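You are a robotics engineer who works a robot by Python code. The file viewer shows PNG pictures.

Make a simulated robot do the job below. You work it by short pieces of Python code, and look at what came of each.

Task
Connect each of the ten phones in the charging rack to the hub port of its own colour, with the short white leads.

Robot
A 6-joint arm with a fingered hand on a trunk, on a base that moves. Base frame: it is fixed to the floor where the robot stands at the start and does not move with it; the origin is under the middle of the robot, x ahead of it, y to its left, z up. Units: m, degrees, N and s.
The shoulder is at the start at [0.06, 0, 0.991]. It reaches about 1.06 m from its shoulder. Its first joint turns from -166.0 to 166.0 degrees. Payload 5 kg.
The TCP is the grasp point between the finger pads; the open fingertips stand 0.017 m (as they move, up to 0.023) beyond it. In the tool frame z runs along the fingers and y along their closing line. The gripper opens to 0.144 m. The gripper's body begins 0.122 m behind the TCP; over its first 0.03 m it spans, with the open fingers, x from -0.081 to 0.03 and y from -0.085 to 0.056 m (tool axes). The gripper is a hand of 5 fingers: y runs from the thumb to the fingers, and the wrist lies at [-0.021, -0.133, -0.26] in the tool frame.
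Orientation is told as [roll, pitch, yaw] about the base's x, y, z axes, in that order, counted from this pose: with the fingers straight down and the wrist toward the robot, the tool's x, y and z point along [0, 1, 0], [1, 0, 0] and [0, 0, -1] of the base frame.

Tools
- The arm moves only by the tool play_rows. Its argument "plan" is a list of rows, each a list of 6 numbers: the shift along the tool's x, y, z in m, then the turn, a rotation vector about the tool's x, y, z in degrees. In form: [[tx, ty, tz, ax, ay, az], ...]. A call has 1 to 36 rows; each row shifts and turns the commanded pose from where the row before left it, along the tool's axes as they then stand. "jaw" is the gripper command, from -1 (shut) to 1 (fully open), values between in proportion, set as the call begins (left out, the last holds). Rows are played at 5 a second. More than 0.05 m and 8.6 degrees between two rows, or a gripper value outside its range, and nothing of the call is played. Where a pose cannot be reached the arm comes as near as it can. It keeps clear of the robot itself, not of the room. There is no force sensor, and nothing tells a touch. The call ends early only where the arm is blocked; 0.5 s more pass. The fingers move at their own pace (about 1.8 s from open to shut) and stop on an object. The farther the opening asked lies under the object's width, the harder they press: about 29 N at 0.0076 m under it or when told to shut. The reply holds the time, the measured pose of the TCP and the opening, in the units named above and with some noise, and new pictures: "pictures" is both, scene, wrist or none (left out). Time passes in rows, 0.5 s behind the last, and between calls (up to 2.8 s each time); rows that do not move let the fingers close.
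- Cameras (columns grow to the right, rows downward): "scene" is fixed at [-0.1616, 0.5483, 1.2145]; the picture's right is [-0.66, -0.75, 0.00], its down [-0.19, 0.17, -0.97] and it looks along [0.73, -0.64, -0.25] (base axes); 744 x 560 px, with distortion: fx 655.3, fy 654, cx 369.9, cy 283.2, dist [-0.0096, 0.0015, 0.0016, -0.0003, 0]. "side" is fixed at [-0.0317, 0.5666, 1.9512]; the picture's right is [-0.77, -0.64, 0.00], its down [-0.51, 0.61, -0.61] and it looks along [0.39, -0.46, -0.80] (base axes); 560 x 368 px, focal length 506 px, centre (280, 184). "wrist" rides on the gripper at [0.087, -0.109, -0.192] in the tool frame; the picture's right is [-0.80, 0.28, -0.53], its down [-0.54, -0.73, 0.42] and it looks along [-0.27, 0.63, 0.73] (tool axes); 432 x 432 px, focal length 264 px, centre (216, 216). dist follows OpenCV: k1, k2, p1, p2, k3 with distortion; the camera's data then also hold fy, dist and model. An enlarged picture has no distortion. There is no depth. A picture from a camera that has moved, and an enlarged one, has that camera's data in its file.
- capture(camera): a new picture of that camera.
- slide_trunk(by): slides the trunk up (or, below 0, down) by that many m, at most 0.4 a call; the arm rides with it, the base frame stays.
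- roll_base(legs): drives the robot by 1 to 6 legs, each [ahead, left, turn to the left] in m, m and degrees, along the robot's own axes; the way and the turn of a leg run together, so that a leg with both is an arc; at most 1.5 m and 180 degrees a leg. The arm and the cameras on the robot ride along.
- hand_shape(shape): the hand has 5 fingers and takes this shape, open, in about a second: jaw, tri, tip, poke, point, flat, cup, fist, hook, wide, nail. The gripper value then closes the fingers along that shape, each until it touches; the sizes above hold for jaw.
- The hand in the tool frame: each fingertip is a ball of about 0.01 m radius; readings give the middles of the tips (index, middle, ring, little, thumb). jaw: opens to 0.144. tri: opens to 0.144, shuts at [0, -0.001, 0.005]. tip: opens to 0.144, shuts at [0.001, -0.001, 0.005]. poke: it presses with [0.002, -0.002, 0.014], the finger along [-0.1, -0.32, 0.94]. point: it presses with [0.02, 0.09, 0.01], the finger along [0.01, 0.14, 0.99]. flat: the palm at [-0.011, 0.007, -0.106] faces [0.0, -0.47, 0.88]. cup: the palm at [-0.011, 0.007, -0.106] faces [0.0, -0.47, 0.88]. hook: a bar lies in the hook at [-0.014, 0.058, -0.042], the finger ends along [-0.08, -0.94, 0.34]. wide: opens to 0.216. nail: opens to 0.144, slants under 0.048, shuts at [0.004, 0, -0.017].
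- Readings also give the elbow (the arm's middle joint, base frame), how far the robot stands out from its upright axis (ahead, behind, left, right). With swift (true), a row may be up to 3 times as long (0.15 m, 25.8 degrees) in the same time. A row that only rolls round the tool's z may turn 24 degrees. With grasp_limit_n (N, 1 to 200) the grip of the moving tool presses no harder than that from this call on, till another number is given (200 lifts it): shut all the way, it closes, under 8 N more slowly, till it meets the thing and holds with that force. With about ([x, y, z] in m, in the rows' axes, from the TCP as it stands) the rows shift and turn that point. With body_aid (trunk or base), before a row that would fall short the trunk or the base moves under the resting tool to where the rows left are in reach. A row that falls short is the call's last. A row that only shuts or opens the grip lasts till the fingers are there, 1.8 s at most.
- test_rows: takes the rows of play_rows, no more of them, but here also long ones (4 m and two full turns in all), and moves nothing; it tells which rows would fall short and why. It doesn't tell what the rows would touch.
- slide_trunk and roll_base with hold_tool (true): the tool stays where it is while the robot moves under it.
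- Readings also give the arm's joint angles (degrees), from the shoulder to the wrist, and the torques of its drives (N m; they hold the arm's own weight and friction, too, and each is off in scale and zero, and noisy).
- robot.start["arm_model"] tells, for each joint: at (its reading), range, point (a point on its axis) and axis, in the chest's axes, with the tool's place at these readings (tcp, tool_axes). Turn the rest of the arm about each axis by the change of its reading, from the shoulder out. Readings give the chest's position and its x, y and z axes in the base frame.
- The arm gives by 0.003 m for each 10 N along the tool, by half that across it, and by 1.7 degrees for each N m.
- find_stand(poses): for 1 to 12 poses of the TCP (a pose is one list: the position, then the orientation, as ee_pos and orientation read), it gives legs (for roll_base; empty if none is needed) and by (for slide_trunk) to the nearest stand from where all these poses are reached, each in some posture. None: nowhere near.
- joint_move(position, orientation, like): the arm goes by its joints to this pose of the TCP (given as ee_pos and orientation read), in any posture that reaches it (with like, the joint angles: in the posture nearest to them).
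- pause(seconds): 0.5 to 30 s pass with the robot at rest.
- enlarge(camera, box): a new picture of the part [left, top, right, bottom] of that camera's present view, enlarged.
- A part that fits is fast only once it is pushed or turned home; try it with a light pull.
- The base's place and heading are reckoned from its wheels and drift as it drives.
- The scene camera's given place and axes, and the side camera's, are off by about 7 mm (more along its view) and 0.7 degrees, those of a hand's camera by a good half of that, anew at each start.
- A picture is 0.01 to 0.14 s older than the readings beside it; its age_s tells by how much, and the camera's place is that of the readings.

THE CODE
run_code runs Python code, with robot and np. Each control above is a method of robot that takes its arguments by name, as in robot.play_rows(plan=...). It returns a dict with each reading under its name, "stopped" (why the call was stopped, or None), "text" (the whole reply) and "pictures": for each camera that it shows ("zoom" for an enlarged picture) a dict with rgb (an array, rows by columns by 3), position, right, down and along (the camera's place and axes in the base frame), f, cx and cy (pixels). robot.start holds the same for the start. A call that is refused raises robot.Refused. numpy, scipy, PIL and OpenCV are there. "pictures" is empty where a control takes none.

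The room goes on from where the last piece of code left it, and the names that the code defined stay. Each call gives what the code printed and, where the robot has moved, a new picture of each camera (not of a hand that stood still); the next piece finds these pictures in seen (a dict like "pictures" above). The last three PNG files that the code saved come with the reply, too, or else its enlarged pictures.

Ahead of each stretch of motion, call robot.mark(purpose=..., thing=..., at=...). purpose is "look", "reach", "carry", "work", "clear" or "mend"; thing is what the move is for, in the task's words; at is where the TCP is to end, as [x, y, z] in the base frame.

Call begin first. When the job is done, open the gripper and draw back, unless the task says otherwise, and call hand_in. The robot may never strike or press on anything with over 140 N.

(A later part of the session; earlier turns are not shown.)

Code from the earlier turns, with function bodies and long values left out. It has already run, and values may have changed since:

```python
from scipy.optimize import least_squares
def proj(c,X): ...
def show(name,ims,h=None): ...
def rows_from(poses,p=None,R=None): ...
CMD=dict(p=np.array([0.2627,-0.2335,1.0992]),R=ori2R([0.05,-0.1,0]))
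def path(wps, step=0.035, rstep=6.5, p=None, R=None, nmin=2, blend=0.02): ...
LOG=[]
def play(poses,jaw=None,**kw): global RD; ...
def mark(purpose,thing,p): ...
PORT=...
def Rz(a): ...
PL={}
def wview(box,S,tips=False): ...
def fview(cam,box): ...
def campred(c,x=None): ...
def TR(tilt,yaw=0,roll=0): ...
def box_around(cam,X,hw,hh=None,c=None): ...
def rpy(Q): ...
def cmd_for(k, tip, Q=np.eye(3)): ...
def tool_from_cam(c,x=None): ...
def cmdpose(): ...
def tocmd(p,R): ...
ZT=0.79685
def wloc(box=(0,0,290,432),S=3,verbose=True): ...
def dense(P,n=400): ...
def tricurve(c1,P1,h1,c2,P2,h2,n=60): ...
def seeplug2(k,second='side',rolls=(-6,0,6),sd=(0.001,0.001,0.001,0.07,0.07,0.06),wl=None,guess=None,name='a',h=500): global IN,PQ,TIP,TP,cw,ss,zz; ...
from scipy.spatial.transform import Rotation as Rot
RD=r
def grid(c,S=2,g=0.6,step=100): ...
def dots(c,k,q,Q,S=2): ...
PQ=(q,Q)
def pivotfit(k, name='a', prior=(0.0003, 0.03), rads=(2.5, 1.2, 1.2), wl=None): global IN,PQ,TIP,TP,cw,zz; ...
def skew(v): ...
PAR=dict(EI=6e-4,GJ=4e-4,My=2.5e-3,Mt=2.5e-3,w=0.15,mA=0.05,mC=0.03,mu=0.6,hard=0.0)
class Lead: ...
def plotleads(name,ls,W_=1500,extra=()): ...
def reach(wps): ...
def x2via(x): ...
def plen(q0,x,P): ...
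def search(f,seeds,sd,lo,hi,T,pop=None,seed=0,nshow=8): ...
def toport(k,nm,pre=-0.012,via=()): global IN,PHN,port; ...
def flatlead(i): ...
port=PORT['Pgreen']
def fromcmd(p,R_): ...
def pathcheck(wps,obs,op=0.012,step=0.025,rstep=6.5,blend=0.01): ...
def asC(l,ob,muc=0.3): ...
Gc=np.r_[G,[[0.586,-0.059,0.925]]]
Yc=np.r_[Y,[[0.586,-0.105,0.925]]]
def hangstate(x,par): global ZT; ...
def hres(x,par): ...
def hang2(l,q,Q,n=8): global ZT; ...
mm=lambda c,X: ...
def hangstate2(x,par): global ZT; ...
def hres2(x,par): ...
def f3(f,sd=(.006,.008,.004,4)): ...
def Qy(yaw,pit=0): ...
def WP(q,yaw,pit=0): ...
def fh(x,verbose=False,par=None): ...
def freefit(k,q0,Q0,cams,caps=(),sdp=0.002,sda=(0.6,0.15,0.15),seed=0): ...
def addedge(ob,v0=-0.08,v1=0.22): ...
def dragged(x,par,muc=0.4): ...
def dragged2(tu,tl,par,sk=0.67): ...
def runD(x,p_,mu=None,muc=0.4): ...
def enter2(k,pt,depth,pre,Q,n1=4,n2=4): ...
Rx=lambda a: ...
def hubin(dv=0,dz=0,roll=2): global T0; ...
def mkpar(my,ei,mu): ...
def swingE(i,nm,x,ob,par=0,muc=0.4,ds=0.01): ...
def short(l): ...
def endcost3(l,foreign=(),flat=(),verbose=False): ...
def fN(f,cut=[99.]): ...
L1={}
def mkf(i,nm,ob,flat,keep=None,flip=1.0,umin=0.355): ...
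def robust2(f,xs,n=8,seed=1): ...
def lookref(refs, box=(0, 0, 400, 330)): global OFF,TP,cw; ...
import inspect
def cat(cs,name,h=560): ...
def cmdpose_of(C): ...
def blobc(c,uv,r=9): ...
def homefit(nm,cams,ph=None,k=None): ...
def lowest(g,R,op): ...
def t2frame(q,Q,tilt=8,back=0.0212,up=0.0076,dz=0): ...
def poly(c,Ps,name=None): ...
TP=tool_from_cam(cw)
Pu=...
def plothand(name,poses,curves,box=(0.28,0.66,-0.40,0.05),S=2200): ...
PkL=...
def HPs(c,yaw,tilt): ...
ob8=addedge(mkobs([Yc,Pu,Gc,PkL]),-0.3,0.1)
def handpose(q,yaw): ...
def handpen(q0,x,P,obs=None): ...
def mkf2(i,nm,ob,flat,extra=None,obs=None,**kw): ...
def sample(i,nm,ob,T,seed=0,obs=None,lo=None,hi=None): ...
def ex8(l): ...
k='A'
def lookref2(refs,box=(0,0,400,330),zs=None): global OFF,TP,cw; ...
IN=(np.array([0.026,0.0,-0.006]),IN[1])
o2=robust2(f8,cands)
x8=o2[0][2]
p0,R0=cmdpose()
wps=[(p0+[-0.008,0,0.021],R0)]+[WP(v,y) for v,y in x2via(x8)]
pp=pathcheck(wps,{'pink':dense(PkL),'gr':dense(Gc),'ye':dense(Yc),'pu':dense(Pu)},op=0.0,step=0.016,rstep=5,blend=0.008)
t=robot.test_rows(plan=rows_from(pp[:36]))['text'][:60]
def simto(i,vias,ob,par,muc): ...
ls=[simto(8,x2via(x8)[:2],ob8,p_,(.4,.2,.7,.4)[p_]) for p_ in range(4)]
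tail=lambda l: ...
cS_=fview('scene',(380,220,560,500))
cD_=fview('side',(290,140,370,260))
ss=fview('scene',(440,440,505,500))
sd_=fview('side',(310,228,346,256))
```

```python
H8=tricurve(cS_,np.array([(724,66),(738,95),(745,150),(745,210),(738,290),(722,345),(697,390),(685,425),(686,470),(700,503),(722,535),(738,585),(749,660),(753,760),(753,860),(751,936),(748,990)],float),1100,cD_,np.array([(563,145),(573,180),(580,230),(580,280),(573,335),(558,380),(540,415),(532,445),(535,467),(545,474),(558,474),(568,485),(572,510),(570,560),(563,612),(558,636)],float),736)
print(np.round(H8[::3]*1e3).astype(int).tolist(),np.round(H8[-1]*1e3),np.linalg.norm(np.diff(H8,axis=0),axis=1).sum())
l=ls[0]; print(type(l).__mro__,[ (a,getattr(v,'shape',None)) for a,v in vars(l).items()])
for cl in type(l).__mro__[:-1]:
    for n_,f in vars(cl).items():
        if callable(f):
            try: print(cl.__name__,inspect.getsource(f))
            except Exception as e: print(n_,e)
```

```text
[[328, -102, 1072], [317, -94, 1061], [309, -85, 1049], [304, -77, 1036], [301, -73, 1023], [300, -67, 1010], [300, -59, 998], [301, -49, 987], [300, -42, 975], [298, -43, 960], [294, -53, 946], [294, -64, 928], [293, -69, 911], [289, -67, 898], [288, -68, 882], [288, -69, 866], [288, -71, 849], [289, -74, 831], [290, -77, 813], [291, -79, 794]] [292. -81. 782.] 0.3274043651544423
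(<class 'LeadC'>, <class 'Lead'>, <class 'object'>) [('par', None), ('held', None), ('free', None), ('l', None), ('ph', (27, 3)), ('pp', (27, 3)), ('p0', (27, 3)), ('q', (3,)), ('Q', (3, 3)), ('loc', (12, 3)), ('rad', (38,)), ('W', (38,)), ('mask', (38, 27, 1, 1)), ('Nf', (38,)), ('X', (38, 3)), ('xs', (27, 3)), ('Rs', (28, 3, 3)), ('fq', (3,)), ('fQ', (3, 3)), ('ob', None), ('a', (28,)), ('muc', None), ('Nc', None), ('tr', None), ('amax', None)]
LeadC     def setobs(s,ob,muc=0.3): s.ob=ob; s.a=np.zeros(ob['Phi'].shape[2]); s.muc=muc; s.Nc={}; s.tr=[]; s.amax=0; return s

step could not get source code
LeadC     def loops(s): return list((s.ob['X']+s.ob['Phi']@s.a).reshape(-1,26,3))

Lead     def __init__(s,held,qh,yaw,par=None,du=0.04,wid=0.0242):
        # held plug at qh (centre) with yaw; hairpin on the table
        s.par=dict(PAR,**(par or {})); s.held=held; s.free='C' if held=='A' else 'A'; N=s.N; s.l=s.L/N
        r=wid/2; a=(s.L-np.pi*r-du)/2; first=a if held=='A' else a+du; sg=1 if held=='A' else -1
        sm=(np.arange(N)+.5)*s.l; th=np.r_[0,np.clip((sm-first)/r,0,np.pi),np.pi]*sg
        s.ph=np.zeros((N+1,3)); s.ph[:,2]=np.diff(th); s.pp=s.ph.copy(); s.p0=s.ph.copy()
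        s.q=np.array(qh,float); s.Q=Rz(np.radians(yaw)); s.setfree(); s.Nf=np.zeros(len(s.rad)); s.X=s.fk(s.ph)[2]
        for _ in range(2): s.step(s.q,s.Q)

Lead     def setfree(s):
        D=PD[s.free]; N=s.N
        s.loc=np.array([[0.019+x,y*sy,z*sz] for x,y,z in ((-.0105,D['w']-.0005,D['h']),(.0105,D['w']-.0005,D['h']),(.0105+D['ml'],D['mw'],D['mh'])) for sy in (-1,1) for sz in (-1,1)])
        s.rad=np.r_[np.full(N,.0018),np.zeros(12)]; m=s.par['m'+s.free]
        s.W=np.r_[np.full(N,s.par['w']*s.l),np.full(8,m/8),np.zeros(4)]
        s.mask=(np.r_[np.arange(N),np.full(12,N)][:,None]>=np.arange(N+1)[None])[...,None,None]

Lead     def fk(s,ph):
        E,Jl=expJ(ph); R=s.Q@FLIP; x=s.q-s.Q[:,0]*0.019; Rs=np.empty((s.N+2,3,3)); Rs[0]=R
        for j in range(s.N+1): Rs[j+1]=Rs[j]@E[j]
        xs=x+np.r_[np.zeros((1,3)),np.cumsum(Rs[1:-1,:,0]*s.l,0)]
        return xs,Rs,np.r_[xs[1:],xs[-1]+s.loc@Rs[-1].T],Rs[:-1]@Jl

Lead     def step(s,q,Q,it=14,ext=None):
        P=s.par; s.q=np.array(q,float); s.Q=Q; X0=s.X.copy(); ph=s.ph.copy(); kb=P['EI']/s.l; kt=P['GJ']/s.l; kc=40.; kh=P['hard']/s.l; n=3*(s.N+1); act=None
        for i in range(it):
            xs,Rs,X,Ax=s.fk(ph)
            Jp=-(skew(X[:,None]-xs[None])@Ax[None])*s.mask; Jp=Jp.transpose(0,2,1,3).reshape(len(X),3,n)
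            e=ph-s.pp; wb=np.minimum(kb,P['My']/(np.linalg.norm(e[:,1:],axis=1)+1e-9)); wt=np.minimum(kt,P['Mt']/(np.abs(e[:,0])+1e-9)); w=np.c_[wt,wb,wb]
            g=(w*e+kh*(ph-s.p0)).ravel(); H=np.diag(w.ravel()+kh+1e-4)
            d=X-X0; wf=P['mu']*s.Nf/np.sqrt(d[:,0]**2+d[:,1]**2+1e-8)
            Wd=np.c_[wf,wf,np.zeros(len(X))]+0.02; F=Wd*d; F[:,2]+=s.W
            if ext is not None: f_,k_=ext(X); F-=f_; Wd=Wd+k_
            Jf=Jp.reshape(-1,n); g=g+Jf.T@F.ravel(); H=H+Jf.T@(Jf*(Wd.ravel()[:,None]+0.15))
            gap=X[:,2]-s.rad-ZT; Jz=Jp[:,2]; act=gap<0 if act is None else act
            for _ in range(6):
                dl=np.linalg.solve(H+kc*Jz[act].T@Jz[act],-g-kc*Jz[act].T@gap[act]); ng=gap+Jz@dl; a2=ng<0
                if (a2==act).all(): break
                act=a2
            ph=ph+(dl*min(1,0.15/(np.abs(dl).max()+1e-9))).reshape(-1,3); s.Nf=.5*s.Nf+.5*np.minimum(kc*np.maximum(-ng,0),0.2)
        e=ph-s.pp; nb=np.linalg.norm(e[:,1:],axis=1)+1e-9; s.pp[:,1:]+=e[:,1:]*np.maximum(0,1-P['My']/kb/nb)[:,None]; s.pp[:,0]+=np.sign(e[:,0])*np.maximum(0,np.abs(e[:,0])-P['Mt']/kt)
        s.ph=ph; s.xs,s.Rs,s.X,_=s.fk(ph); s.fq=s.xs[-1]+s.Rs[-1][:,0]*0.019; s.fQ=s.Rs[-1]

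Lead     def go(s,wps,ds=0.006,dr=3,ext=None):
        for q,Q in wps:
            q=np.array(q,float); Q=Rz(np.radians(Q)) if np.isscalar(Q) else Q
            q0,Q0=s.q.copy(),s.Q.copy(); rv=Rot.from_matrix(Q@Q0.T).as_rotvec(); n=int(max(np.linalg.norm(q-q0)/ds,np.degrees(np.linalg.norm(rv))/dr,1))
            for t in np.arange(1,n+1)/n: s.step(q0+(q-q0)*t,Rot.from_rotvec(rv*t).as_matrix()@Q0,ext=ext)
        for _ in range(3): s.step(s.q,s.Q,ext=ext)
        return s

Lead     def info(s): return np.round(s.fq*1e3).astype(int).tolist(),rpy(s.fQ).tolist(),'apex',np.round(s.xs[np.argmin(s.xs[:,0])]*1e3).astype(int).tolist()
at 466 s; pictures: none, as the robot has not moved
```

```python
import copy
from scipy.spatial import cKDTree
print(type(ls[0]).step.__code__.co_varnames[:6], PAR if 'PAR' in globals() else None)
c_=wview((140,190,290,340),3); cw=dict(c_); l_=campred(c_); cw.update(p=l_['p'],R=l_['R']); 
IN0=IN; IN=pivotfit(k,rads=(10,5,2,1.2),wl=cw); print(IN[0]*1e3,rpy(TR(15)@IN[1]))
qA,QA=PQ; UP=np.array([0,0,0.25]); Hd=cKDTree(dense(H8,300)+UP)
def toLead(l):
    m=Lead.__new__(Lead); m.__dict__.update(copy.deepcopy({a:v for a,v in vars(l).items() if a not in('ob','a','muc','Nc','tr','amax')})); return m
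def mis(m): return np.sqrt(np.mean(Hd.query(m.xs)[0]**2))*1e3,np.round((m.fq-UP-H8[-1])*1e3)
base=[]
for l in ls:
    m=toLead(l).go([(qA+UP,QA)],ds=0.01); base.append(m); print('hang',mis(m),np.round(m.fQ[:,1],2))
for m0 in base[:4]:
    m=copy.deepcopy(m0)
    for Fx in (0.05,0.1,0.2,0.4,0.8,1.6):
        def ext(X,Fx=Fx):
            f=np.zeros_like(X); f[-12:-4,2]=-Fx/8; return f,np.zeros_like(X)
        for _ in range(6): m.step(m.q,m.Q,ext=ext)
        u=copy.deepcopy(m)
        for _ in range(12): u.step(u.q,u.Q)
        print(Fx,mis(u),np.round(u.fQ[:,1],2),round(np.abs(u.pp[8:22,2].sum()),2))
```

```text
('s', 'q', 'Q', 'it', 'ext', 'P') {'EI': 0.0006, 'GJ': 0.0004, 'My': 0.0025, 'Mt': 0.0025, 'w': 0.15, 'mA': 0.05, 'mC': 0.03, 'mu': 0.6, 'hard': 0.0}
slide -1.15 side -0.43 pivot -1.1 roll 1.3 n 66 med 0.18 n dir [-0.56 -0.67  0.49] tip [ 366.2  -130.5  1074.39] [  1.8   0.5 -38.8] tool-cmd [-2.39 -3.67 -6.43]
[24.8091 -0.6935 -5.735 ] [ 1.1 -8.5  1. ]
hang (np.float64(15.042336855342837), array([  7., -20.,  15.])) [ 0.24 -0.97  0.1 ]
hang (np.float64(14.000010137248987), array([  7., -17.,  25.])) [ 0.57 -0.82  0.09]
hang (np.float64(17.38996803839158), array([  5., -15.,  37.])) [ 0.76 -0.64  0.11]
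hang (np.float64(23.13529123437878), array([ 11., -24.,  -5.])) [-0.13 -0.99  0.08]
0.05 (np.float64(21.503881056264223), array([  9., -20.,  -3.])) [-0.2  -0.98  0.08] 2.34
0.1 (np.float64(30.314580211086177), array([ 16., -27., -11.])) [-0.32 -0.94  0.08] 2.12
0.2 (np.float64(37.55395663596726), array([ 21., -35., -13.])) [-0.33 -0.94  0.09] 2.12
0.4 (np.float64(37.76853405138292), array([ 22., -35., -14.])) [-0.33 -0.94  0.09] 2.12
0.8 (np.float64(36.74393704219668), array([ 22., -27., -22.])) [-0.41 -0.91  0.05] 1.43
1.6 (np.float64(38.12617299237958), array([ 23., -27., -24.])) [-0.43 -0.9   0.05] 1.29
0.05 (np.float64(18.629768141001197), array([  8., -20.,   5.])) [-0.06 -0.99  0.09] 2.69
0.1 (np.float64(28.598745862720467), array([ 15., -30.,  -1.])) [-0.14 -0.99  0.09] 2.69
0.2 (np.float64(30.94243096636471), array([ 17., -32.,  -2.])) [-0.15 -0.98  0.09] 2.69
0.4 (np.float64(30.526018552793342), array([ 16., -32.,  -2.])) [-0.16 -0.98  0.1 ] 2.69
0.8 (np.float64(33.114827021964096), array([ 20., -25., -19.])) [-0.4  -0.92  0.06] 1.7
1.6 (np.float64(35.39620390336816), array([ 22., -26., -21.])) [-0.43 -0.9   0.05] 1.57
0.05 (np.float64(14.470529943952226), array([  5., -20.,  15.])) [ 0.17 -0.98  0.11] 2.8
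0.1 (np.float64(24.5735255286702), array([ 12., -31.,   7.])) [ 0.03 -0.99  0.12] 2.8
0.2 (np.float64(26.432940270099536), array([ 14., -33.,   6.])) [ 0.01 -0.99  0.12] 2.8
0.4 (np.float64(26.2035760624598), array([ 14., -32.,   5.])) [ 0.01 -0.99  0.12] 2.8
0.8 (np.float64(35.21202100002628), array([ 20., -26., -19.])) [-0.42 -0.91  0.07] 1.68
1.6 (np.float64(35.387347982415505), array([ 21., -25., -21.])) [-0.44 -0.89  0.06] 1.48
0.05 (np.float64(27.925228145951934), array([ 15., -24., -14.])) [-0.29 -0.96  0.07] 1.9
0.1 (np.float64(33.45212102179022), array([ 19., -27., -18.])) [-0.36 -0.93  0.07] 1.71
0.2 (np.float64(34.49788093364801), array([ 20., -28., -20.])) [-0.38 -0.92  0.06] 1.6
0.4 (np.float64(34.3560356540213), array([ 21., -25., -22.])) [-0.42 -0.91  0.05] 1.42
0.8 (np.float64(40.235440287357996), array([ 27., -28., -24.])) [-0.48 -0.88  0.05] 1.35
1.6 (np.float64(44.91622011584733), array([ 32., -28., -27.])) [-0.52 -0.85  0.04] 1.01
at 466 s; pictures: a.png
```

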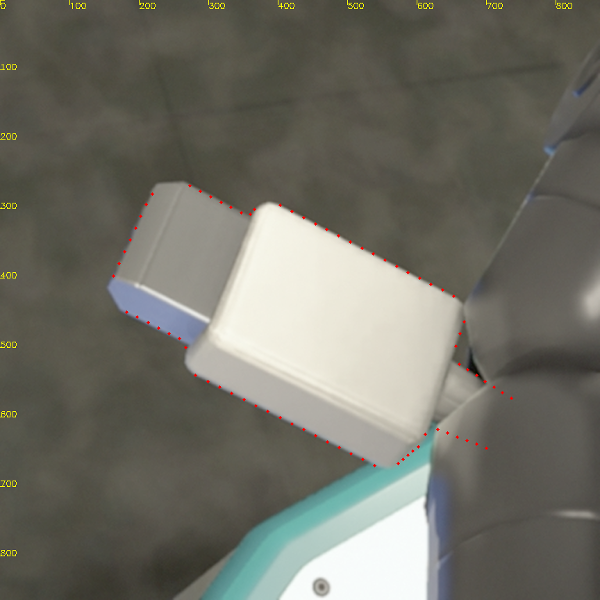

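```python
ss=fview('scene',box_around('scene',H8[-1],30)); sd_=fview('side',box_around('side',H8[-1],18))
best=None
for az in (60,90,120):
    Q0=Rz(np.radians(az-90))@Rot.from_euler('y',90,degrees=True).as_matrix()
    q_,Q_=freefit('C',H8[-1],Q0,[ss,sd_],sdp=0.002,sda=(0.3,0.1,0.1)); print(np.round(Q_[:,0],2),np.round(Q_[:,1],2))
    if az==90: best=(q_,Q_)
show('a',[dots(c,'C',*best) for c in (ss,sd_)],500)
def assim(m0,curve,qC,QC,sph=0.12):
    m=copy.deepcopy(m0); D=dense(curve,400); tr=cKDTree(D); ph0=m.ph.copy()
    yv=QC[:,1]*np.sign(QC[:,1]@m.fQ[:,1]); ph=ph0.copy()
    for it in range(6):
        xs=m.fk(ph)[0]; j=np.clip(tr.query(xs)[1],1,len(D)-2); T=D[j+1]-D[j-1]; T/=np.linalg.norm(T,axis=1)[:,None]
        if it==0: j=np.clip((np.arange(len(xs))/(len(xs)-1)*(len(D)*0.94)).astype(int),1,len(D)-2); T=D[j+1]-D[j-1]; T/=np.linalg.norm(T,axis=1)[:,None]
        def res(z):
            xs,Rs,X,_=m.fk(z.reshape(-1,3)); d=xs-D[j]; d=d-T*np.sum(d*T,1)[:,None]; fq=xs[-1]+Rs[-1][:,0]*0.019
            dz=(z-ph0.ravel()).reshape(-1,3)
            return np.r_[d[2:].ravel()/0.002,(fq-qC)/0.001,(Rs[-1][:,0]-QC[:,0])/0.02,(Rs[-1][:,1]-yv)/0.03,dz.ravel()/sph,np.diff(dz,axis=0).ravel()/0.08]
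        ph=least_squares(res,ph.ravel(),max_nfev=8).x.reshape(-1,3)
    xs,Rs,X,Ax=m.fk(ph); Jp=-(skew(X[:,None]-xs[None])@Ax[None])*m.mask; M=-np.einsum('pjk,p->jk',Jp[:,:,2,:],m.W)
    kb=m.par['EI']/m.l; kt=m.par['GJ']/m.l; m.ph=ph; m.pp=ph-M/[kt,kb,kb]; m.xs,m.Rs,m.X=xs,Rs,X; m.fq=xs[-1]+Rs[-1][:,0]*0.019; m.fQ=Rs[-1]; m.Nf[:]=0
    return m,np.linalg.norm(M[:,1:],axis=1)
AS=[]
for m0 in base:
    m,M=assim(m0,H8+UP,best[0]+UP,best[1]); print(mis(m),np.round(M*1e3,1).tolist(),m.par['My']*1e3); AS.append(m)
    u=copy.deepcopy(m)
    for _ in range(5): u.step(u.q,u.Q)
    print('  settle',mis(u)); print(np.round(m.pp[:,1:].T,2).tolist()) if len(AS)==1 else 0
```

```text
free [293.2 -81.7 782.3] [-56.2  87.5 -49.1] 63.0
[ 0.03 -0.03 -1.  ] [-0.12  0.99 -0.04]
free [293.2 -81.6 782.3] [-58.1  87.3 -51. ] 63.0
[ 0.03 -0.04 -1.  ] [-0.12  0.99 -0.04]
free [293.2 -81.7 782.3] [-56.6  87.4 -49.8] 62.8
[ 0.03 -0.03 -1.  ] [-0.12  0.99 -0.04]
(np.float64(2.602032941619439), array([-0.,  1.,  4.])) [4.2, 3.4, 2.6, 2.0, 1.4, 1.0, 0.6, 0.5, 0.7, 1.1, 1.6, 1.8, 1.8, 1.5, 1.1, 0.8, 0.7, 0.6, 0.5, 0.5, 0.5, 0.4, 0.4, 0.3, 0.2, 0.1, 0.0] 3.2907084554679615
  settle (np.float64(10.315278927980694), array([ 7., -5., -4.]))
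[[0.19, -0.15, -0.1, -0.05, -0.0, 0.02, 0.03, 0.02, 0.01, -0.01, -0.02, -0.01, 0.02, 0.02, 0.0, -0.01, -0.02, 0.0, 0.02, 0.04, 0.05, 0.04, 0.04, 0.03, 0.02, -0.0, -0.02], [0.04, -0.03, -0.06, -0.06, -0.04, -0.02, -0.02, -0.03, -0.06, -0.13, 0.58, 0.49, 0.67, 0.21, -0.11, -0.07, -0.05, -0.01, 0.03, 0.05, 0.07, 0.07, 0.06, 0.04, 0.01, -0.04, -0.08]]
(np.float64(2.628163506612753), array([-0.,  1.,  4.])) [4.2, 3.3, 2.6, 2.0, 1.4, 1.0, 0.7, 0.6, 0.7, 1.1, 1.6, 1.8, 1.8, 1.5, 1.1, 0.8, 0.7, 0.6, 0.5, 0.5, 0.5, 0.4, 0.4, 0.3, 0.2, 0.1, 0.0] 3.637098819201431
  settle (np.float64(6.987961785834979), array([ 4., -2., -1.]))
(np.float64(2.6393304105303197), array([-0.,  1.,  4.])) [4.2, 3.3, 2.6, 2.0, 1.4, 1.0, 0.7, 0.6, 0.7, 1.0, 1.5, 1.8, 1.8, 1.5, 1.1, 0.8, 0.7, 0.6, 0.5, 0.5, 0.5, 0.4, 0.4, 0.3, 0.2, 0.1, 0.0] 4.156684364801635
  settle (np.float64(2.705069743742368), array([-0.,  1.,  4.]))
(np.float64(2.7239917133485365), array([-0.,  1.,  3.])) [4.2, 3.4, 2.7, 2.0, 1.4, 0.9, 0.6, 0.5, 0.8, 1.2, 1.7, 1.8, 1.8, 1.5, 1.1, 0.9, 0.7, 0.6, 0.5, 0.5, 0.5, 0.4, 0.4, 0.3, 0.2, 0.1, 0.0] 2.597927728001022
  settle (np.float64(17.07069203667909), array([ 12.,  -9., -10.]))
at 466 s; pictures: a.png
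```

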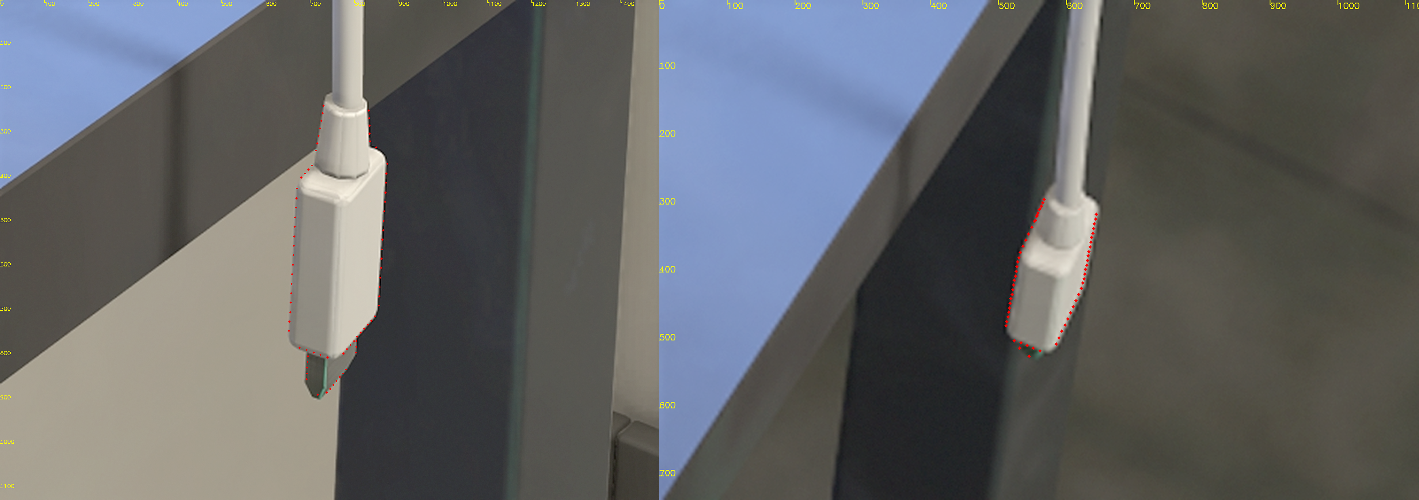

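```python
for j,m in enumerate(AS):
    m.par=dict(m.par,My=(4.3e-3,4.0e-3,4.6e-3,3.7e-3)[j]); m2=copy.deepcopy(m); m2.q=m.q-UP+[0,0,0.043]; m2.xs,m2.Rs,m2.X,_=m2.fk(m2.ph)
    for _ in range(3): m2.step(m2.q,m2.Q)
    L1[18,j]=m2; print(m2.q,m2.fq,m2.X[:,2].min())
PL['A18']=np.array([0.352,-0.119,0])
for y,z,pt in ((-40,1.119,0),(-30,1.119,0),(-20,1.119,0),(-10,1.119,0),(0,1.119,0),(-30,1.119,6),(-20,1.119,6)):
    print(y,pt,reach([WP(np.array([0.355,-0.115,z]),y,pt)])[:40],'|',reach([WP(np.array([0.41,-0.08,z]),y,pt)])[:40])
```

```text
[ 0.3508 -0.1181  1.1175] [ 0.2923 -0.0801  0.8283] 0.8112262860563768
[ 0.3508 -0.1181  1.1175] [ 0.2931 -0.0808  0.827 ] 0.8098826233454719
[ 0.3508 -0.1181  1.1175] [ 0.2923 -0.08    0.8289] 0.8117880658787917
[ 0.3508 -0.1181  1.1175] [ 0.2947 -0.0823  0.8234] 0.8063116724288235
-40 0 would fall short: row 1 (row 1: joint 5  | would fall short: row 1 (row 1: joint 5 
-30 0 ok | would fall short: row 1 (row 1: joint 5 
-20 0 ok | ok
-10 0 ok | ok
0 0 ok | ok
-30 6 ok | ok
-20 6 ok | ok
at 466 s; pictures: scene, wrist, side
```

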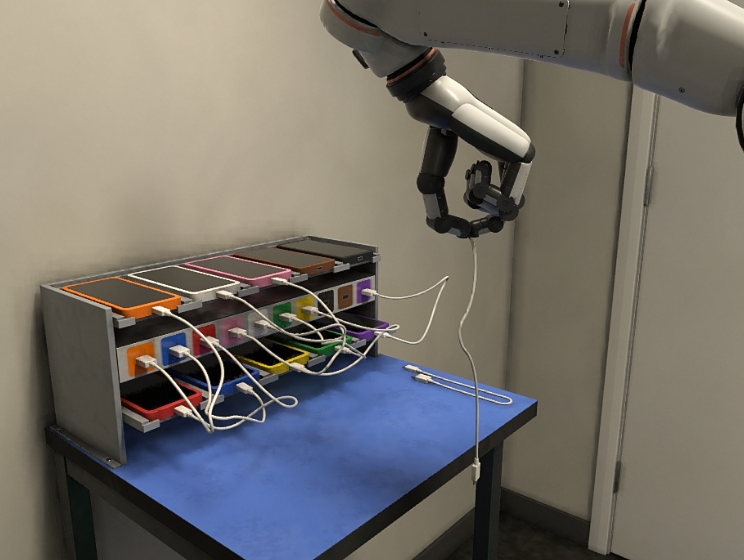

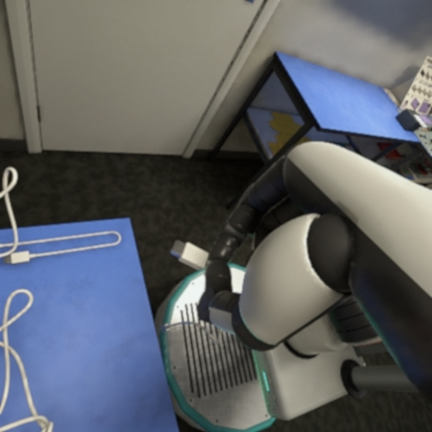

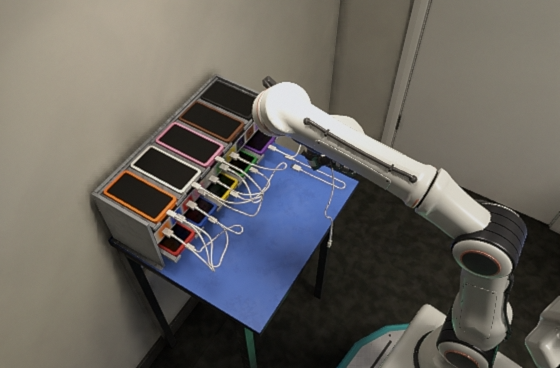

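```python
def mkf3(i,nm,ob,flat,extra=None,obs=None,umin=0.34):
    def f(x,verbose=False,par=0):
        q0=L1[i,par].q; hp=(max(handpen(q0,x,0,obs)+0.002,0)/0.006)**2
        if hp>15 and not verbose: return 20+hp
        try: l=swingE(i,nm,x,ob,par,(.4,.2,.7,.4)[par],ds=0.012)
        except np.linalg.LinAlgError: return 50.
        lp=l.loops()[:-1]; c=hp+endcost3(l,lp,flat,verbose)+(l.amax/0.04)**2+plen(q0,x,PORT[nm])/0.15
        T=np.array(l.tr); tp=T[:,-4:].mean(1); lowm=tp[:,2]<ZT+0.008; low=T[T[...,2]<ZT+0.008]
        if lowm.any():
            c+=min((min(tp[lowm,0].min()-umin,0)/.01)**2,15)+(min(tp[lowm,1].min()+0.275,0)/.008)**2
            for Pf in flat: c+=(max(0.012-np.linalg.norm(low[::3,None,:2]-Pf[None,::2,:2],axis=2).min(),0)/.008)**2
        c+=extra(l) if extra else 0
        return (c,l) if verbose else c
    return f
f18=mkf3(18,'Hblack',ob8,[flatlead(9)],ex8)
lo=np.array([.39,-.20,1.11,-20, .40,-.22,.96,-40, .50,-.19,.958,18]); hi=np.array([.48,.08,1.12,60, .53,.08,1.11,70, .535,-.07,1.01,35])
S18=[[0.43,-0.09,1.118,-15,0.47,-0.10,1.04,0,0.53,-0.12,0.974,20],[0.43,-0.02,1.118,-15,0.47,-0.04,1.04,0,0.53,-0.11,0.974,20],[0.44,-0.05,1.118,10,0.45,-0.06,1.0,-20,0.53,-0.11,0.974,20]]
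ls=[f18(np.array(x),True) for x in S18]; print([c for c,l in ls])
pop18=search(f18,S18,np.array([.02,.04,.002,15,.025,.04,.03,20,.008,.02,.008,4]),lo,hi,200)
ls=[f18(x,True)[1] for c,x in pop18[:3]]; plotleads('a',ls,extra=[Yc,Pu,Gc,PkL])
```

```text
(355,-89,799 r-178 p0 y137) {'yaw': 0.8, 'own': 0.1}
(360,-34,799 r-177 p0 y133) {'yaw': 0.8}
(364,-81,799 r-179 p0 y132) {'yaw': 0.8, 'own': 0.1}
[np.float64(6.891520597059353), np.float64(3.8643578473960583), np.float64(8.225345916286482)]
727
3.6 [([444, -45, 1119], -18), ([470, -67, 1068], -5), ([534, -111, 985], 18)]
3.6 [([435, -55, 1119], -20), ([465, -56, 1081], -9), ([532, -109, 981], 20)]
3.6 [([432, -60, 1117], -20), ([478, -68, 1058], -5), ([535, -117, 982], 18)]
3.6 [([441, -48, 1118], -20), ([475, -86, 1063], -5), ([532, -115, 986], 18)]
3.6 [([433, -53, 1119], -20), ([470, -63, 1067], -7), ([533, -113, 985], 18)]
3.6 [([449, -41, 1119], -16), ([472, -67, 1068], -8), ([534, -109, 987], 18)]
3.6 [([451, -44, 1119], -20), ([473, -80, 1064], -3), ([534, -111, 988], 19)]
3.6 [([444, -40, 1119], -17), ([475, -65, 1074], -9), ([535, -113, 984], 18)]
(372,-51,799 r-179 p0 y126) {'yaw': 0.7, 'own': 0.1}
(367,-56,799 r-178 p0 y129) {'yaw': 0.7, 'own': 0.1}
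(362,-62,799 r-178 p0 y132) {'yaw': 0.8, 'own': 0.1}
at 466 s; pictures: a.png
```

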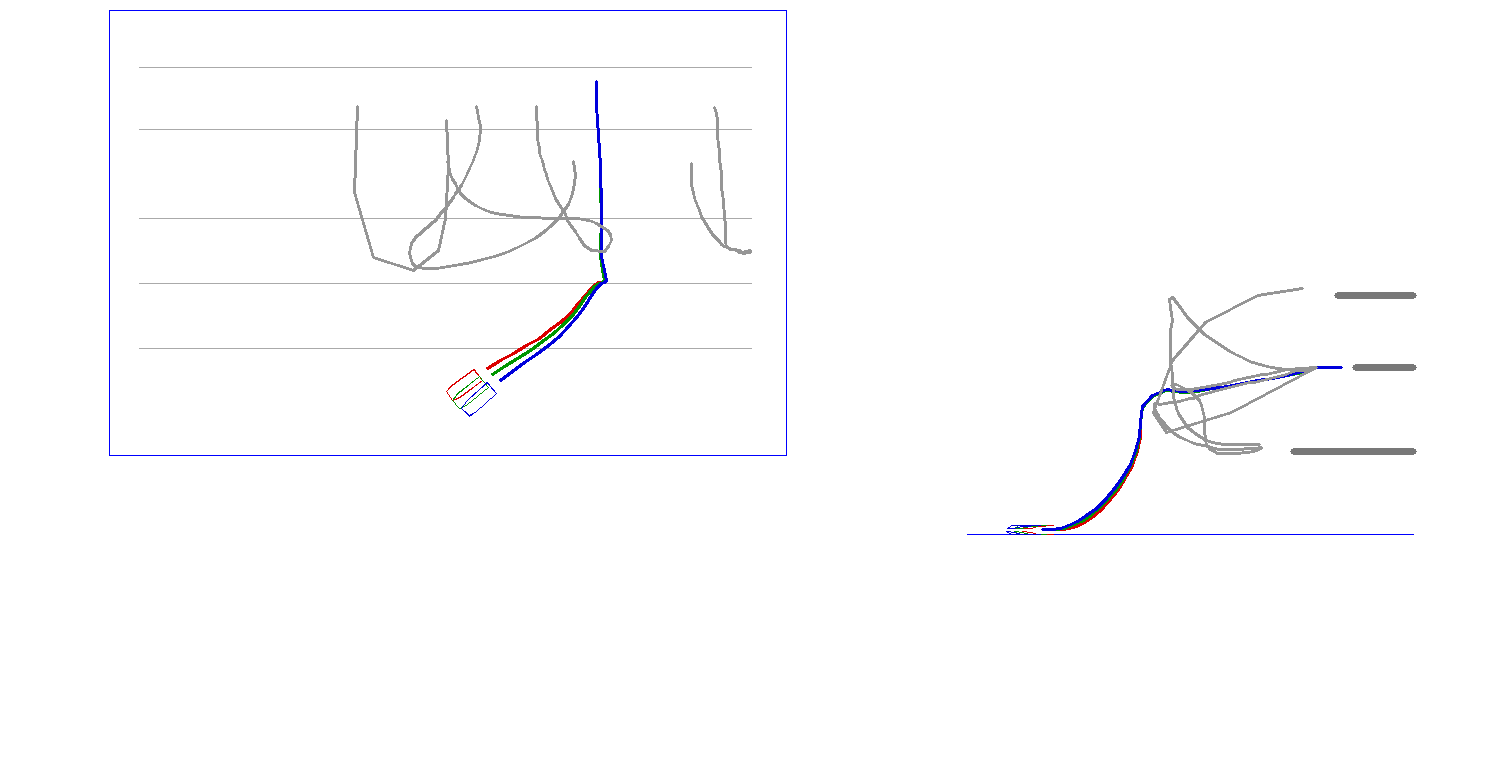

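```python
cands=[pop18[0][1],pop18[2][1],np.array(S18[1]),np.array([0.44,-0.04,1.118,-12,0.47,-0.06,1.06,-3,0.532,-0.112,0.978,19]),np.array([0.445,-0.03,1.118,-10,0.475,-0.055,1.06,0,0.532,-0.112,0.978,19]),np.array([0.445,-0.045,1.118,-10,0.48,-0.07,1.06,0,0.532,-0.115,0.976,19])]
o3=robust2(f18,cands)
for a,b,x,md in o3[:4]: print(reach([WP(np.array([0.357,-0.113,1.119]),-28)]+[WP(v,y) for v,y in x2via(x)]))
```

```text
3.8 4.1 [([444, -45, 1119], -18), ([470, -67, 1068], -5), ([534, -111, 985], 18)] 
     (379,-55,799 r-179 p0 y123)(374,-52,799 r-179 p0 y126)(372,-53,799 r-178 p0 y124)(370,-55,799 r-179 p0 y126)(374,-47,799 r-179 p0 y125)(374,-48,799 r-179 p0 y126)(375,-39,799 r-178 p0 y123)(372,-54,799 r-179 p0 y125)
3.8 3.9 [([445, -30, 1118], -10), ([475, -55, 1060], 0), ([532, -112, 978], 19)] 
     (371,-47,799 r-178 p0 y126)(364,-49,799 r-178 p0 y131)(371,-46,799 r-178 p0 y125)(374,-35,799 r-178 p0 y125)(378,-47,799 r-179 p0 y123)(370,-48,799 r-179 p0 y128)(363,-44,799 r-177 p0 y129)(375,-50,799 r-179 p0 y124)
4.3 5.7 [([430, -20, 1118], -15), ([470, -40, 1040], 0), ([530, -110, 974], 20)] 
     (376,-19,799 r-177 p0 y126)(355,-51,799 r-177 p0 y136)(366,-34,799 r-176 p1 y129)(357,-38,799 r-177 p0 y134)(360,-32,799 r-177 p0 y133)(367,-31,799 r-178 p0 y130)(363,-26,800 r-174 p1 y131)(357,-34,799 r-176 p1 y135)
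4.7 8.3 [([432, -60, 1117], -20), ([478, -68, 1058], -5), ([535, -117, 982], 18)] 
     (355,-66,799 r-177 p0 y135)(357,-68,799 r-178 p0 y135)(362,-72,799 r-179 p0 y133)(362,-61,799 r-178 p0 y131)(364,-63,799 r-178 p0 y130)(364,-60,799 r-179 p0 y131)(369,-79,799 r-179 p0 y127)(355,-71,799 r-178 p0 y135)
4.7 7.0 [([445, -45, 1118], -10), ([480, -70, 1060], 0), ([532, -115, 976], 19)] 
     (371,-70,799 r-179 p0 y128)(365,-55,799 r-179 p0 y131)(365,-60,799 r-178 p0 y128)(368,-63,799 r-179 p0 y128)(377,-47,799 r-179 p0 y124)(364,-67,799 r-179 p0 y132)(371,-72,799 r-179 p0 y125)(367,-35,799 r-178 p0 y129)
ok
ok
ok
ok
at 466 s; pictures: scene, wrist, side
```

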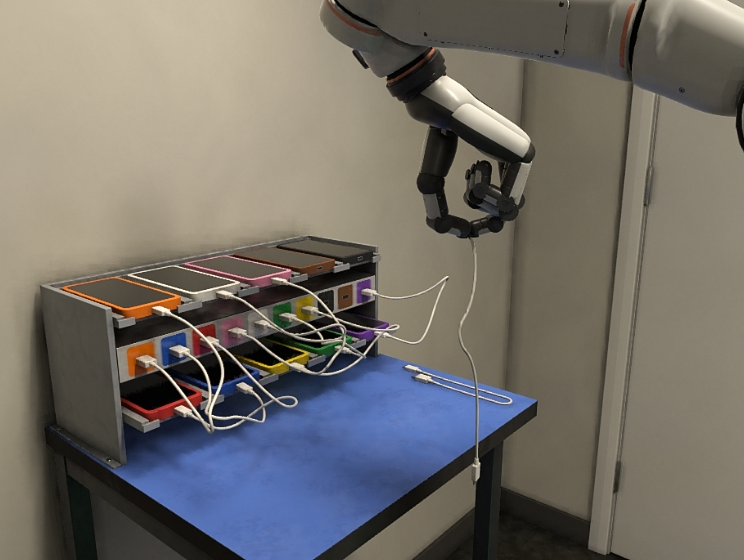

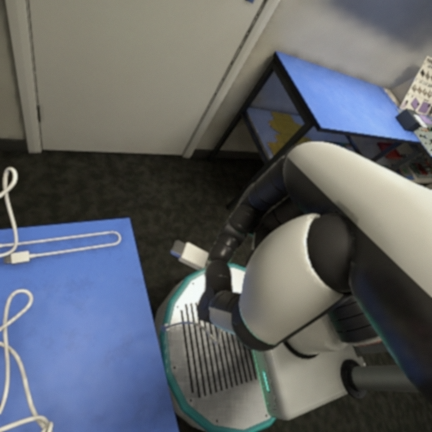

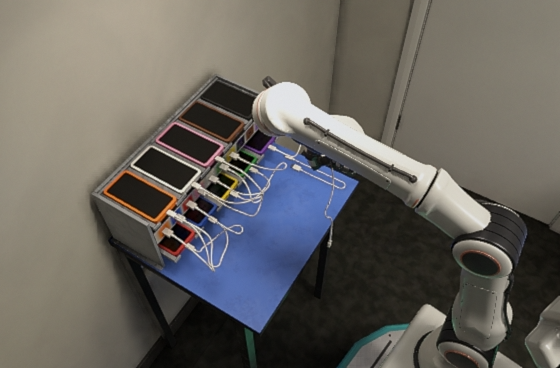

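```python
x8=o3[1][2]
wps=[WP(np.array([0.356,-0.113,1.120]),-28)]+[WP(v,y) for v,y in x2via(x8)]
pp=path([tocmd(*w) for w in wps],step=0.014,rstep=5,blend=0.012); print(len(pp))
mark('carry','lead 8 to the black hub port',tocmd(*wps[-1])[0])
play(pp)
seeplug2(k,'scene',wl=wloc((0,0,380,330)),sd=(0.001,0.001,0.0015,0.1,0.1,0.06))
```

```text
27
t 471.6 stop None cmd [ 511.5 -117.3  975. ] open 0.0 tips [  5.9   8.4 -15.4   3.2  -9.8 -17. ] tq [0.66, -23.49, -0.11, -18.63, -2.37, -1.44, 0.07] chz 0.8713
loc inliers 130 d [-1.2 -0.5 -0.4]
   [ 530.43 -112.65  977.7 ] [ 2.  -1.1 19.8] 45.3 -0.43
   [ 530.4  -112.63  977.66] [ 2.7 -1.5 20.2] 45.1 -0.53
   [ 530.43 -112.63  977.7 ] [ 2.1 -1.  19.8] 44.9 -0.52
  ref [ 530.51 -112.81  977.56] [ 3.2 -1.9 20.4] du -0.4 n [68, 48] med 0.14 sd [0.06 0.03 0.04 0.22 0.14 0.16]
in hand [24.74 -0.18 -4.91] [ 4.2 -9.9  2.1] tip [ 549.01 -105.93  978.19] tool-cmd [-3.58 -3.4  -5.31]
balls in plug frame [-20.   -7.2   9.4] [-22.2  11.2   9.3]
at 474 s; pictures: scene, wrist, side, a.png
```

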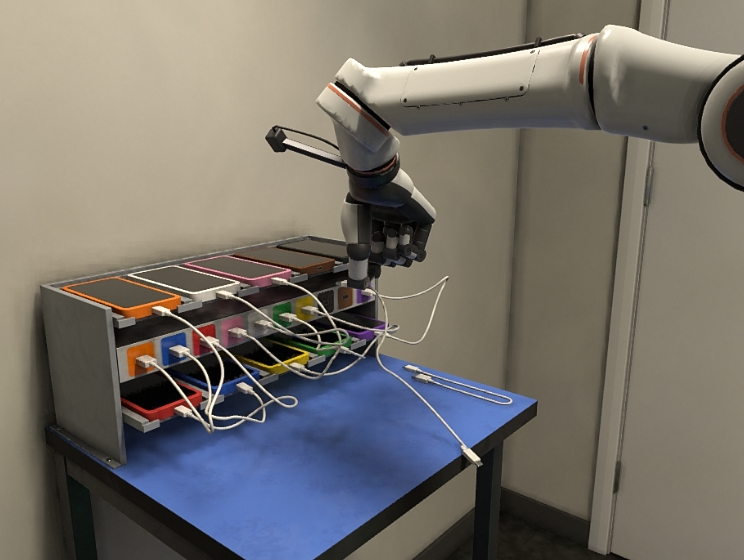

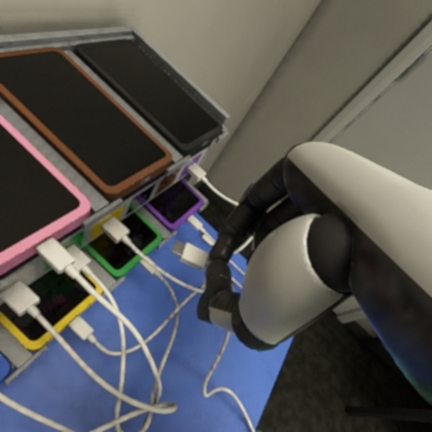

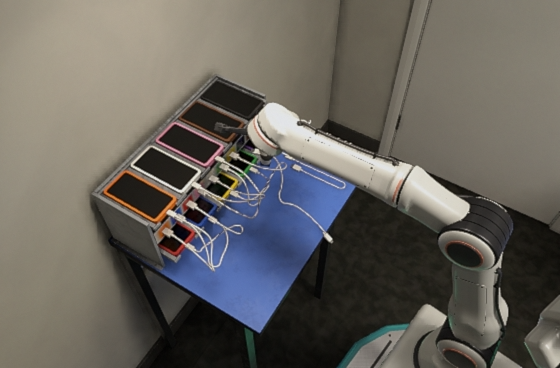

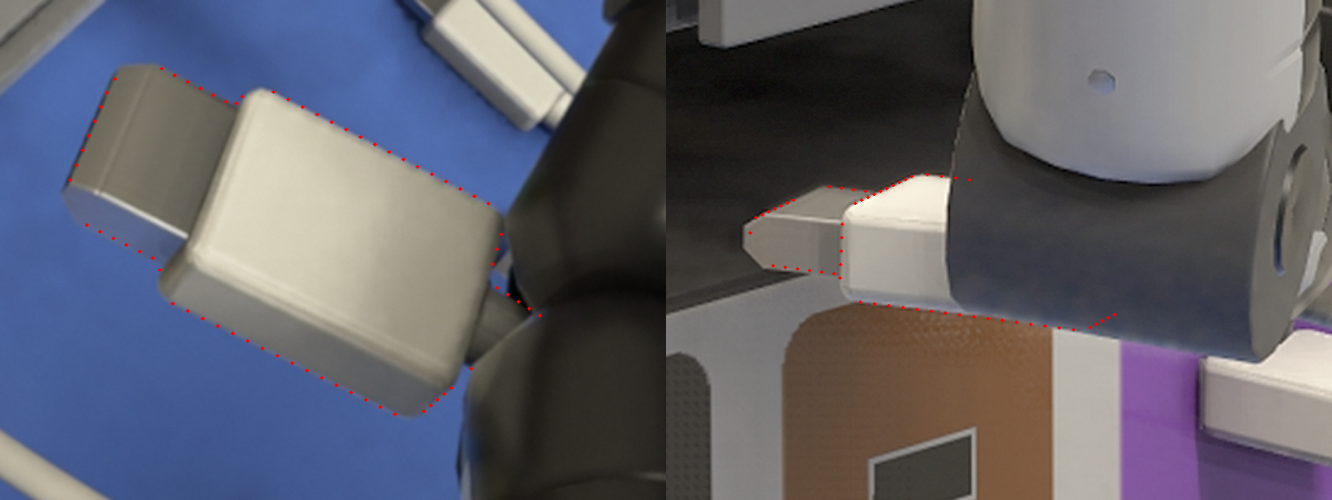

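```python
pe=PORT['Hblack']; OFF=TP[0]-cmdpose()[0]
via=cmd_for(k,pe+[-0.032,0.002,0.012],Qy(3,0))
_=pathcheck([fromcmd(*via),fromcmd(*cmd_for(k,pe+[-0.016,0,0]))],{'pink':dense(PkL),'ye':dense(Yc),'pu':dense(Pu)},op=0.0,step=0.022,rstep=6.3)
mark('carry','lead 8 to the black hub port',cmd_for(k,pe+[-0.016,0,0])[0])
toport(k,'Hblack',-0.016,via=[via])
ss=fview('scene',box_around('scene',port+[-0.014,0,0],30)); show('b',[dots(ss,k,*PQ)],600)
```

```text
[ 511 -131  956] 14 pink thu 39 | ye thu 46 | pu mid 68 rack 70.0 cam [ 549   -2 1156]
[ 522 -144  939] 7 pink thu 41 | ye thu 30 | pu mid 56 rack 61.7 cam [ 577  -16 1135]
[ 535 -155  922] 0 pink thu 42 | ye thu 13 | pu mid 48 rack 53.2 cam [ 606  -30 1115]
[ 547 -155  912] -2 pink thu 41 | ye thu 1 | pu ind 45 rack 40.4 cam [ 624  -33 1106]
t 475.0 stop None cmd [ 559.7 -147.8  922.9] open 0.0 tips [  5.3   8.5 -14.4   3.2  -9.8 -17. ] tq [0.33, -29.98, 0.12, -18.37, -2.58, -1.1, 0.09] chz 0.8713
loc inliers 54 d [-1.9 -0.3  2.2]
slide 0.05 side -0.09 pivot 0.5 roll 2.9 n 44 med 0.18 n dir [ 0.   -0.84  0.55] tip [ 601.53 -149.23  926.21] [ 3.2 -0.5 -0.2] tool-cmd [-2.16 -1.23 -4.15]
tip-port [-14.37   2.06   1.21] in hand [24.79 -0.13 -4.94] [  7.1 -10.1   1.6] [-7.2, 27.8, 0.0, 67.3, -72.5, 99.4, 67.1]
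at 476 s; pictures: scene, wrist, side, a.png, b.png
```

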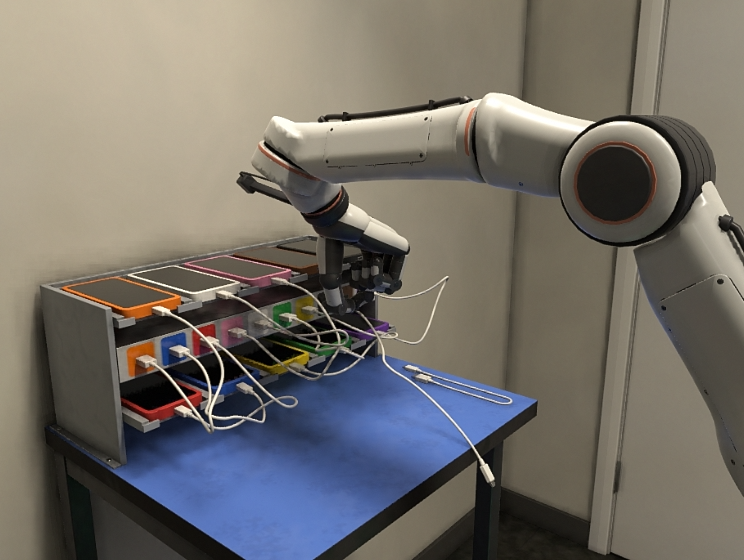

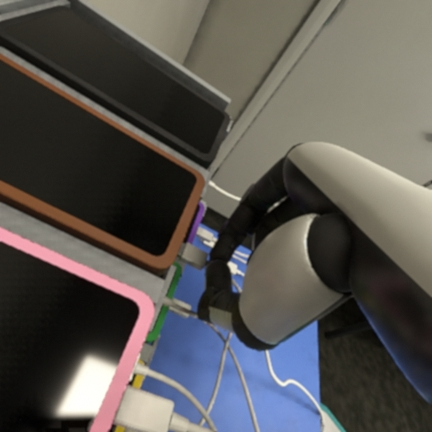

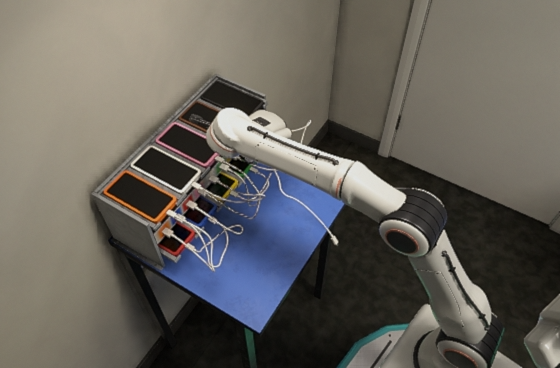

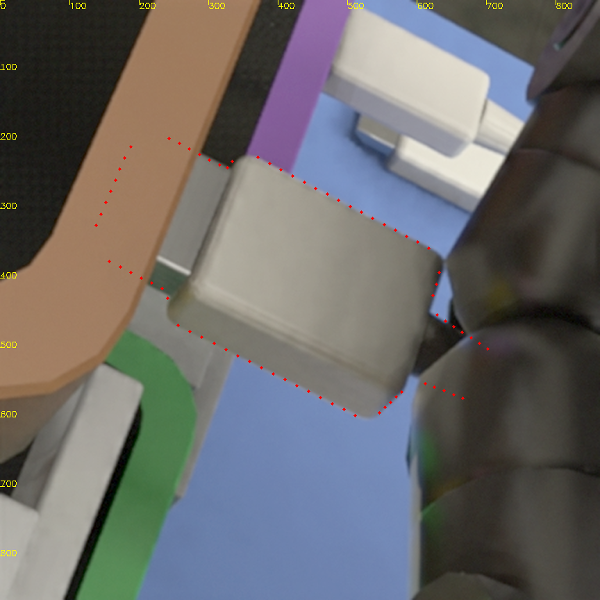

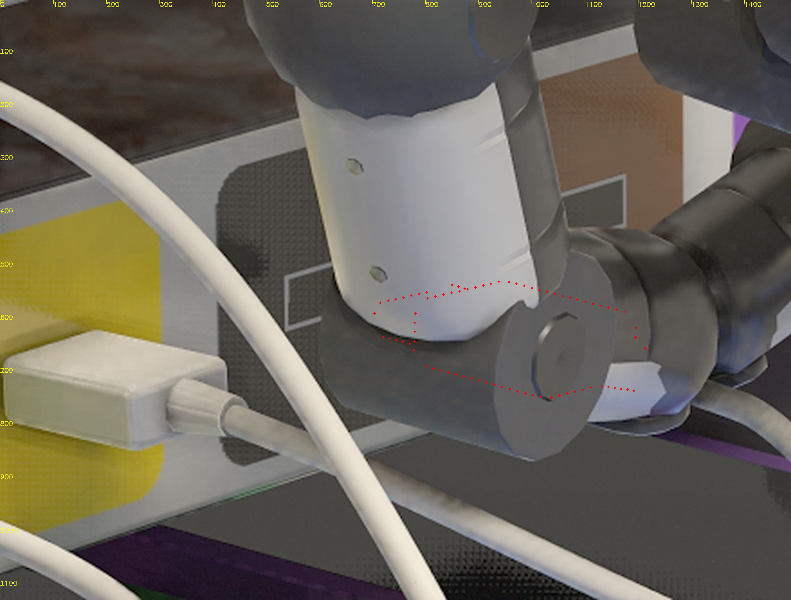

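```python
SCR=np.array([[-4.87,-60.25,-52.9],[-4.12,-56.24,-38.83]])*1e-3; TH0=np.array([3.5,-10.6,-17.3])*1e-3
def screwfix(c,uvs,p,R):
    th=np.array(RD['fingertips'])[4]-TH0; S_=SCR+th*np.array([[0.75],[0.9]])
    X=p+S_@R.T; r=np.array(uvs)-proj(c,X); sc=np.linalg.norm(X[0]-c['p'])/c['f']
    d=(r.mean(0)*sc); print('scene right/down mm',np.round(r*sc*1e3,2).tolist(),'right',np.round(c['R'][0],2),'down',np.round(c['R'][1],2)); return d
d=screwfix(ss,np.array([(355,167),(378,274)])*564/600-0.3,*TP)
print(np.array(RD['ee_pos'])-CMD['p'],np.array(LOG[-2][1]['ee_pos'])-LOG[-2][0]['p'])
for box in [(0,0,330,432),(0,0,380,330)]:
    c=wloc(box); p,R=tool_from_cam(c); print(box,np.round((p-cmdpose()[0])*1e3,2),np.degrees(Rot.from_matrix(R@cmdpose()[1].T).as_rotvec()))
```

```text
scene right/down mm [[1.28, 0.26], [1.36, 0.13]] right [-0.77 -0.64  0.  ] down [-0.16  0.19 -0.97]
[-0.001  -0.0035 -0.0051] [-0.0015 -0.0036 -0.0062]
loc inliers 52 d [-1.9 -0.3  2.1]
(0, 0, 330, 432) [-2.17 -1.33 -4.2 ] [ 0.3596 -0.6076  0.4752]
loc inliers 51 d [-1.9 -0.3  2.2]
(0, 0, 380, 330) [-2.17 -1.29 -4.13] [ 0.3792 -0.5992  0.4868]
at 476 s; pictures: 3986_zoom.png, 3987_zoom.png, 3988_zoom.png
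```

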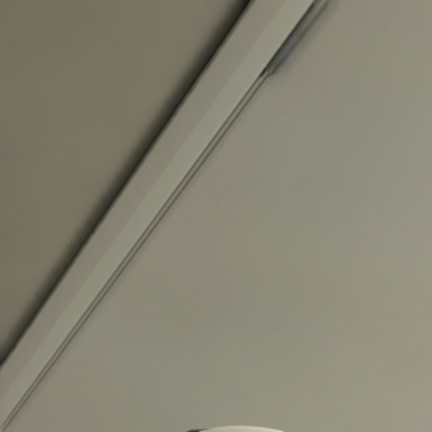

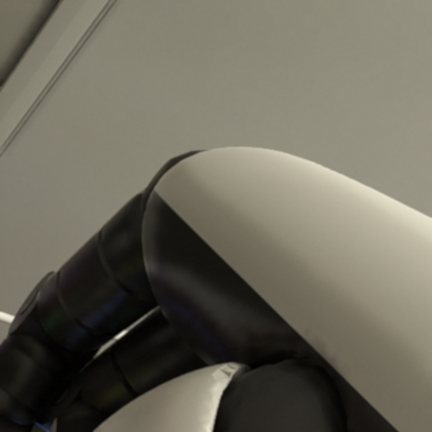

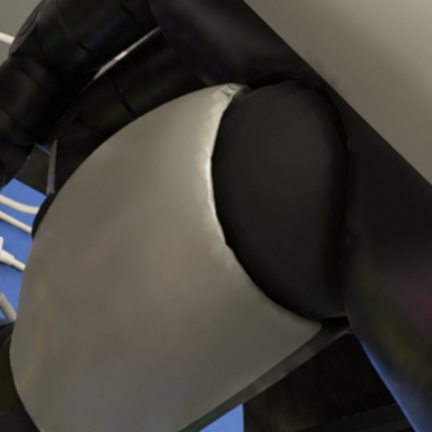

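```python
mark('work','lead 8 into the black hub port',cmd_for(k,port+[0.009,0,0])[0])
hubin(0.0009,0.0,roll=2.5)
```

```text
t 477.7 stop None cmd [ 578.1 -149.2  922.1] open 0.0 tips [  5.3   8.5 -14.4   3.2  -9.8 -17. ] tq [-0.51, -31.01, -0.34, -19.16, -2.7, -1.68, 0.13] chz 0.8713
loc inliers 29 d [ -7.9   0.7 -11. ]
tool-cmd [ -4.19 -10.19 -12.93] tip-port (rigid) [ 1.9  -7.18 -8.02] F 3.1
t 478.5 stop None cmd [ 584.1 -149.1  922.1] open 0.0 tips [  5.3   8.5 -14.4   2.1  -9.3 -16.5] tq [-0.46, -31.01, 0.45, -20.25, -2.61, -2.98, 0.53] chz 0.8713
loc inliers 29 d [1.  0.3 2.6]
tool-cmd [-5.72 -1.24 -4.55] tip-port (rigid) [ 6.59  0.48 -0.79] F 9.8
t 479.6 stop None cmd [ 591.  -149.1  922. ] open 0.0 tips [  5.3   8.5 -14.4   0.2  -8.9 -16.7] tq [-2.37, -29.35, -0.11, -21.02, -2.61, -4.15, 0.64] chz 0.8711
loc inliers 33 d [-0.8  0.3  1.5]
tool-cmd [-7.81 -0.88 -3.79] tip-port (rigid) [11.3   0.87  0.11] F 15.7
at 480 s; pictures: scene, wrist, side, a.png
```

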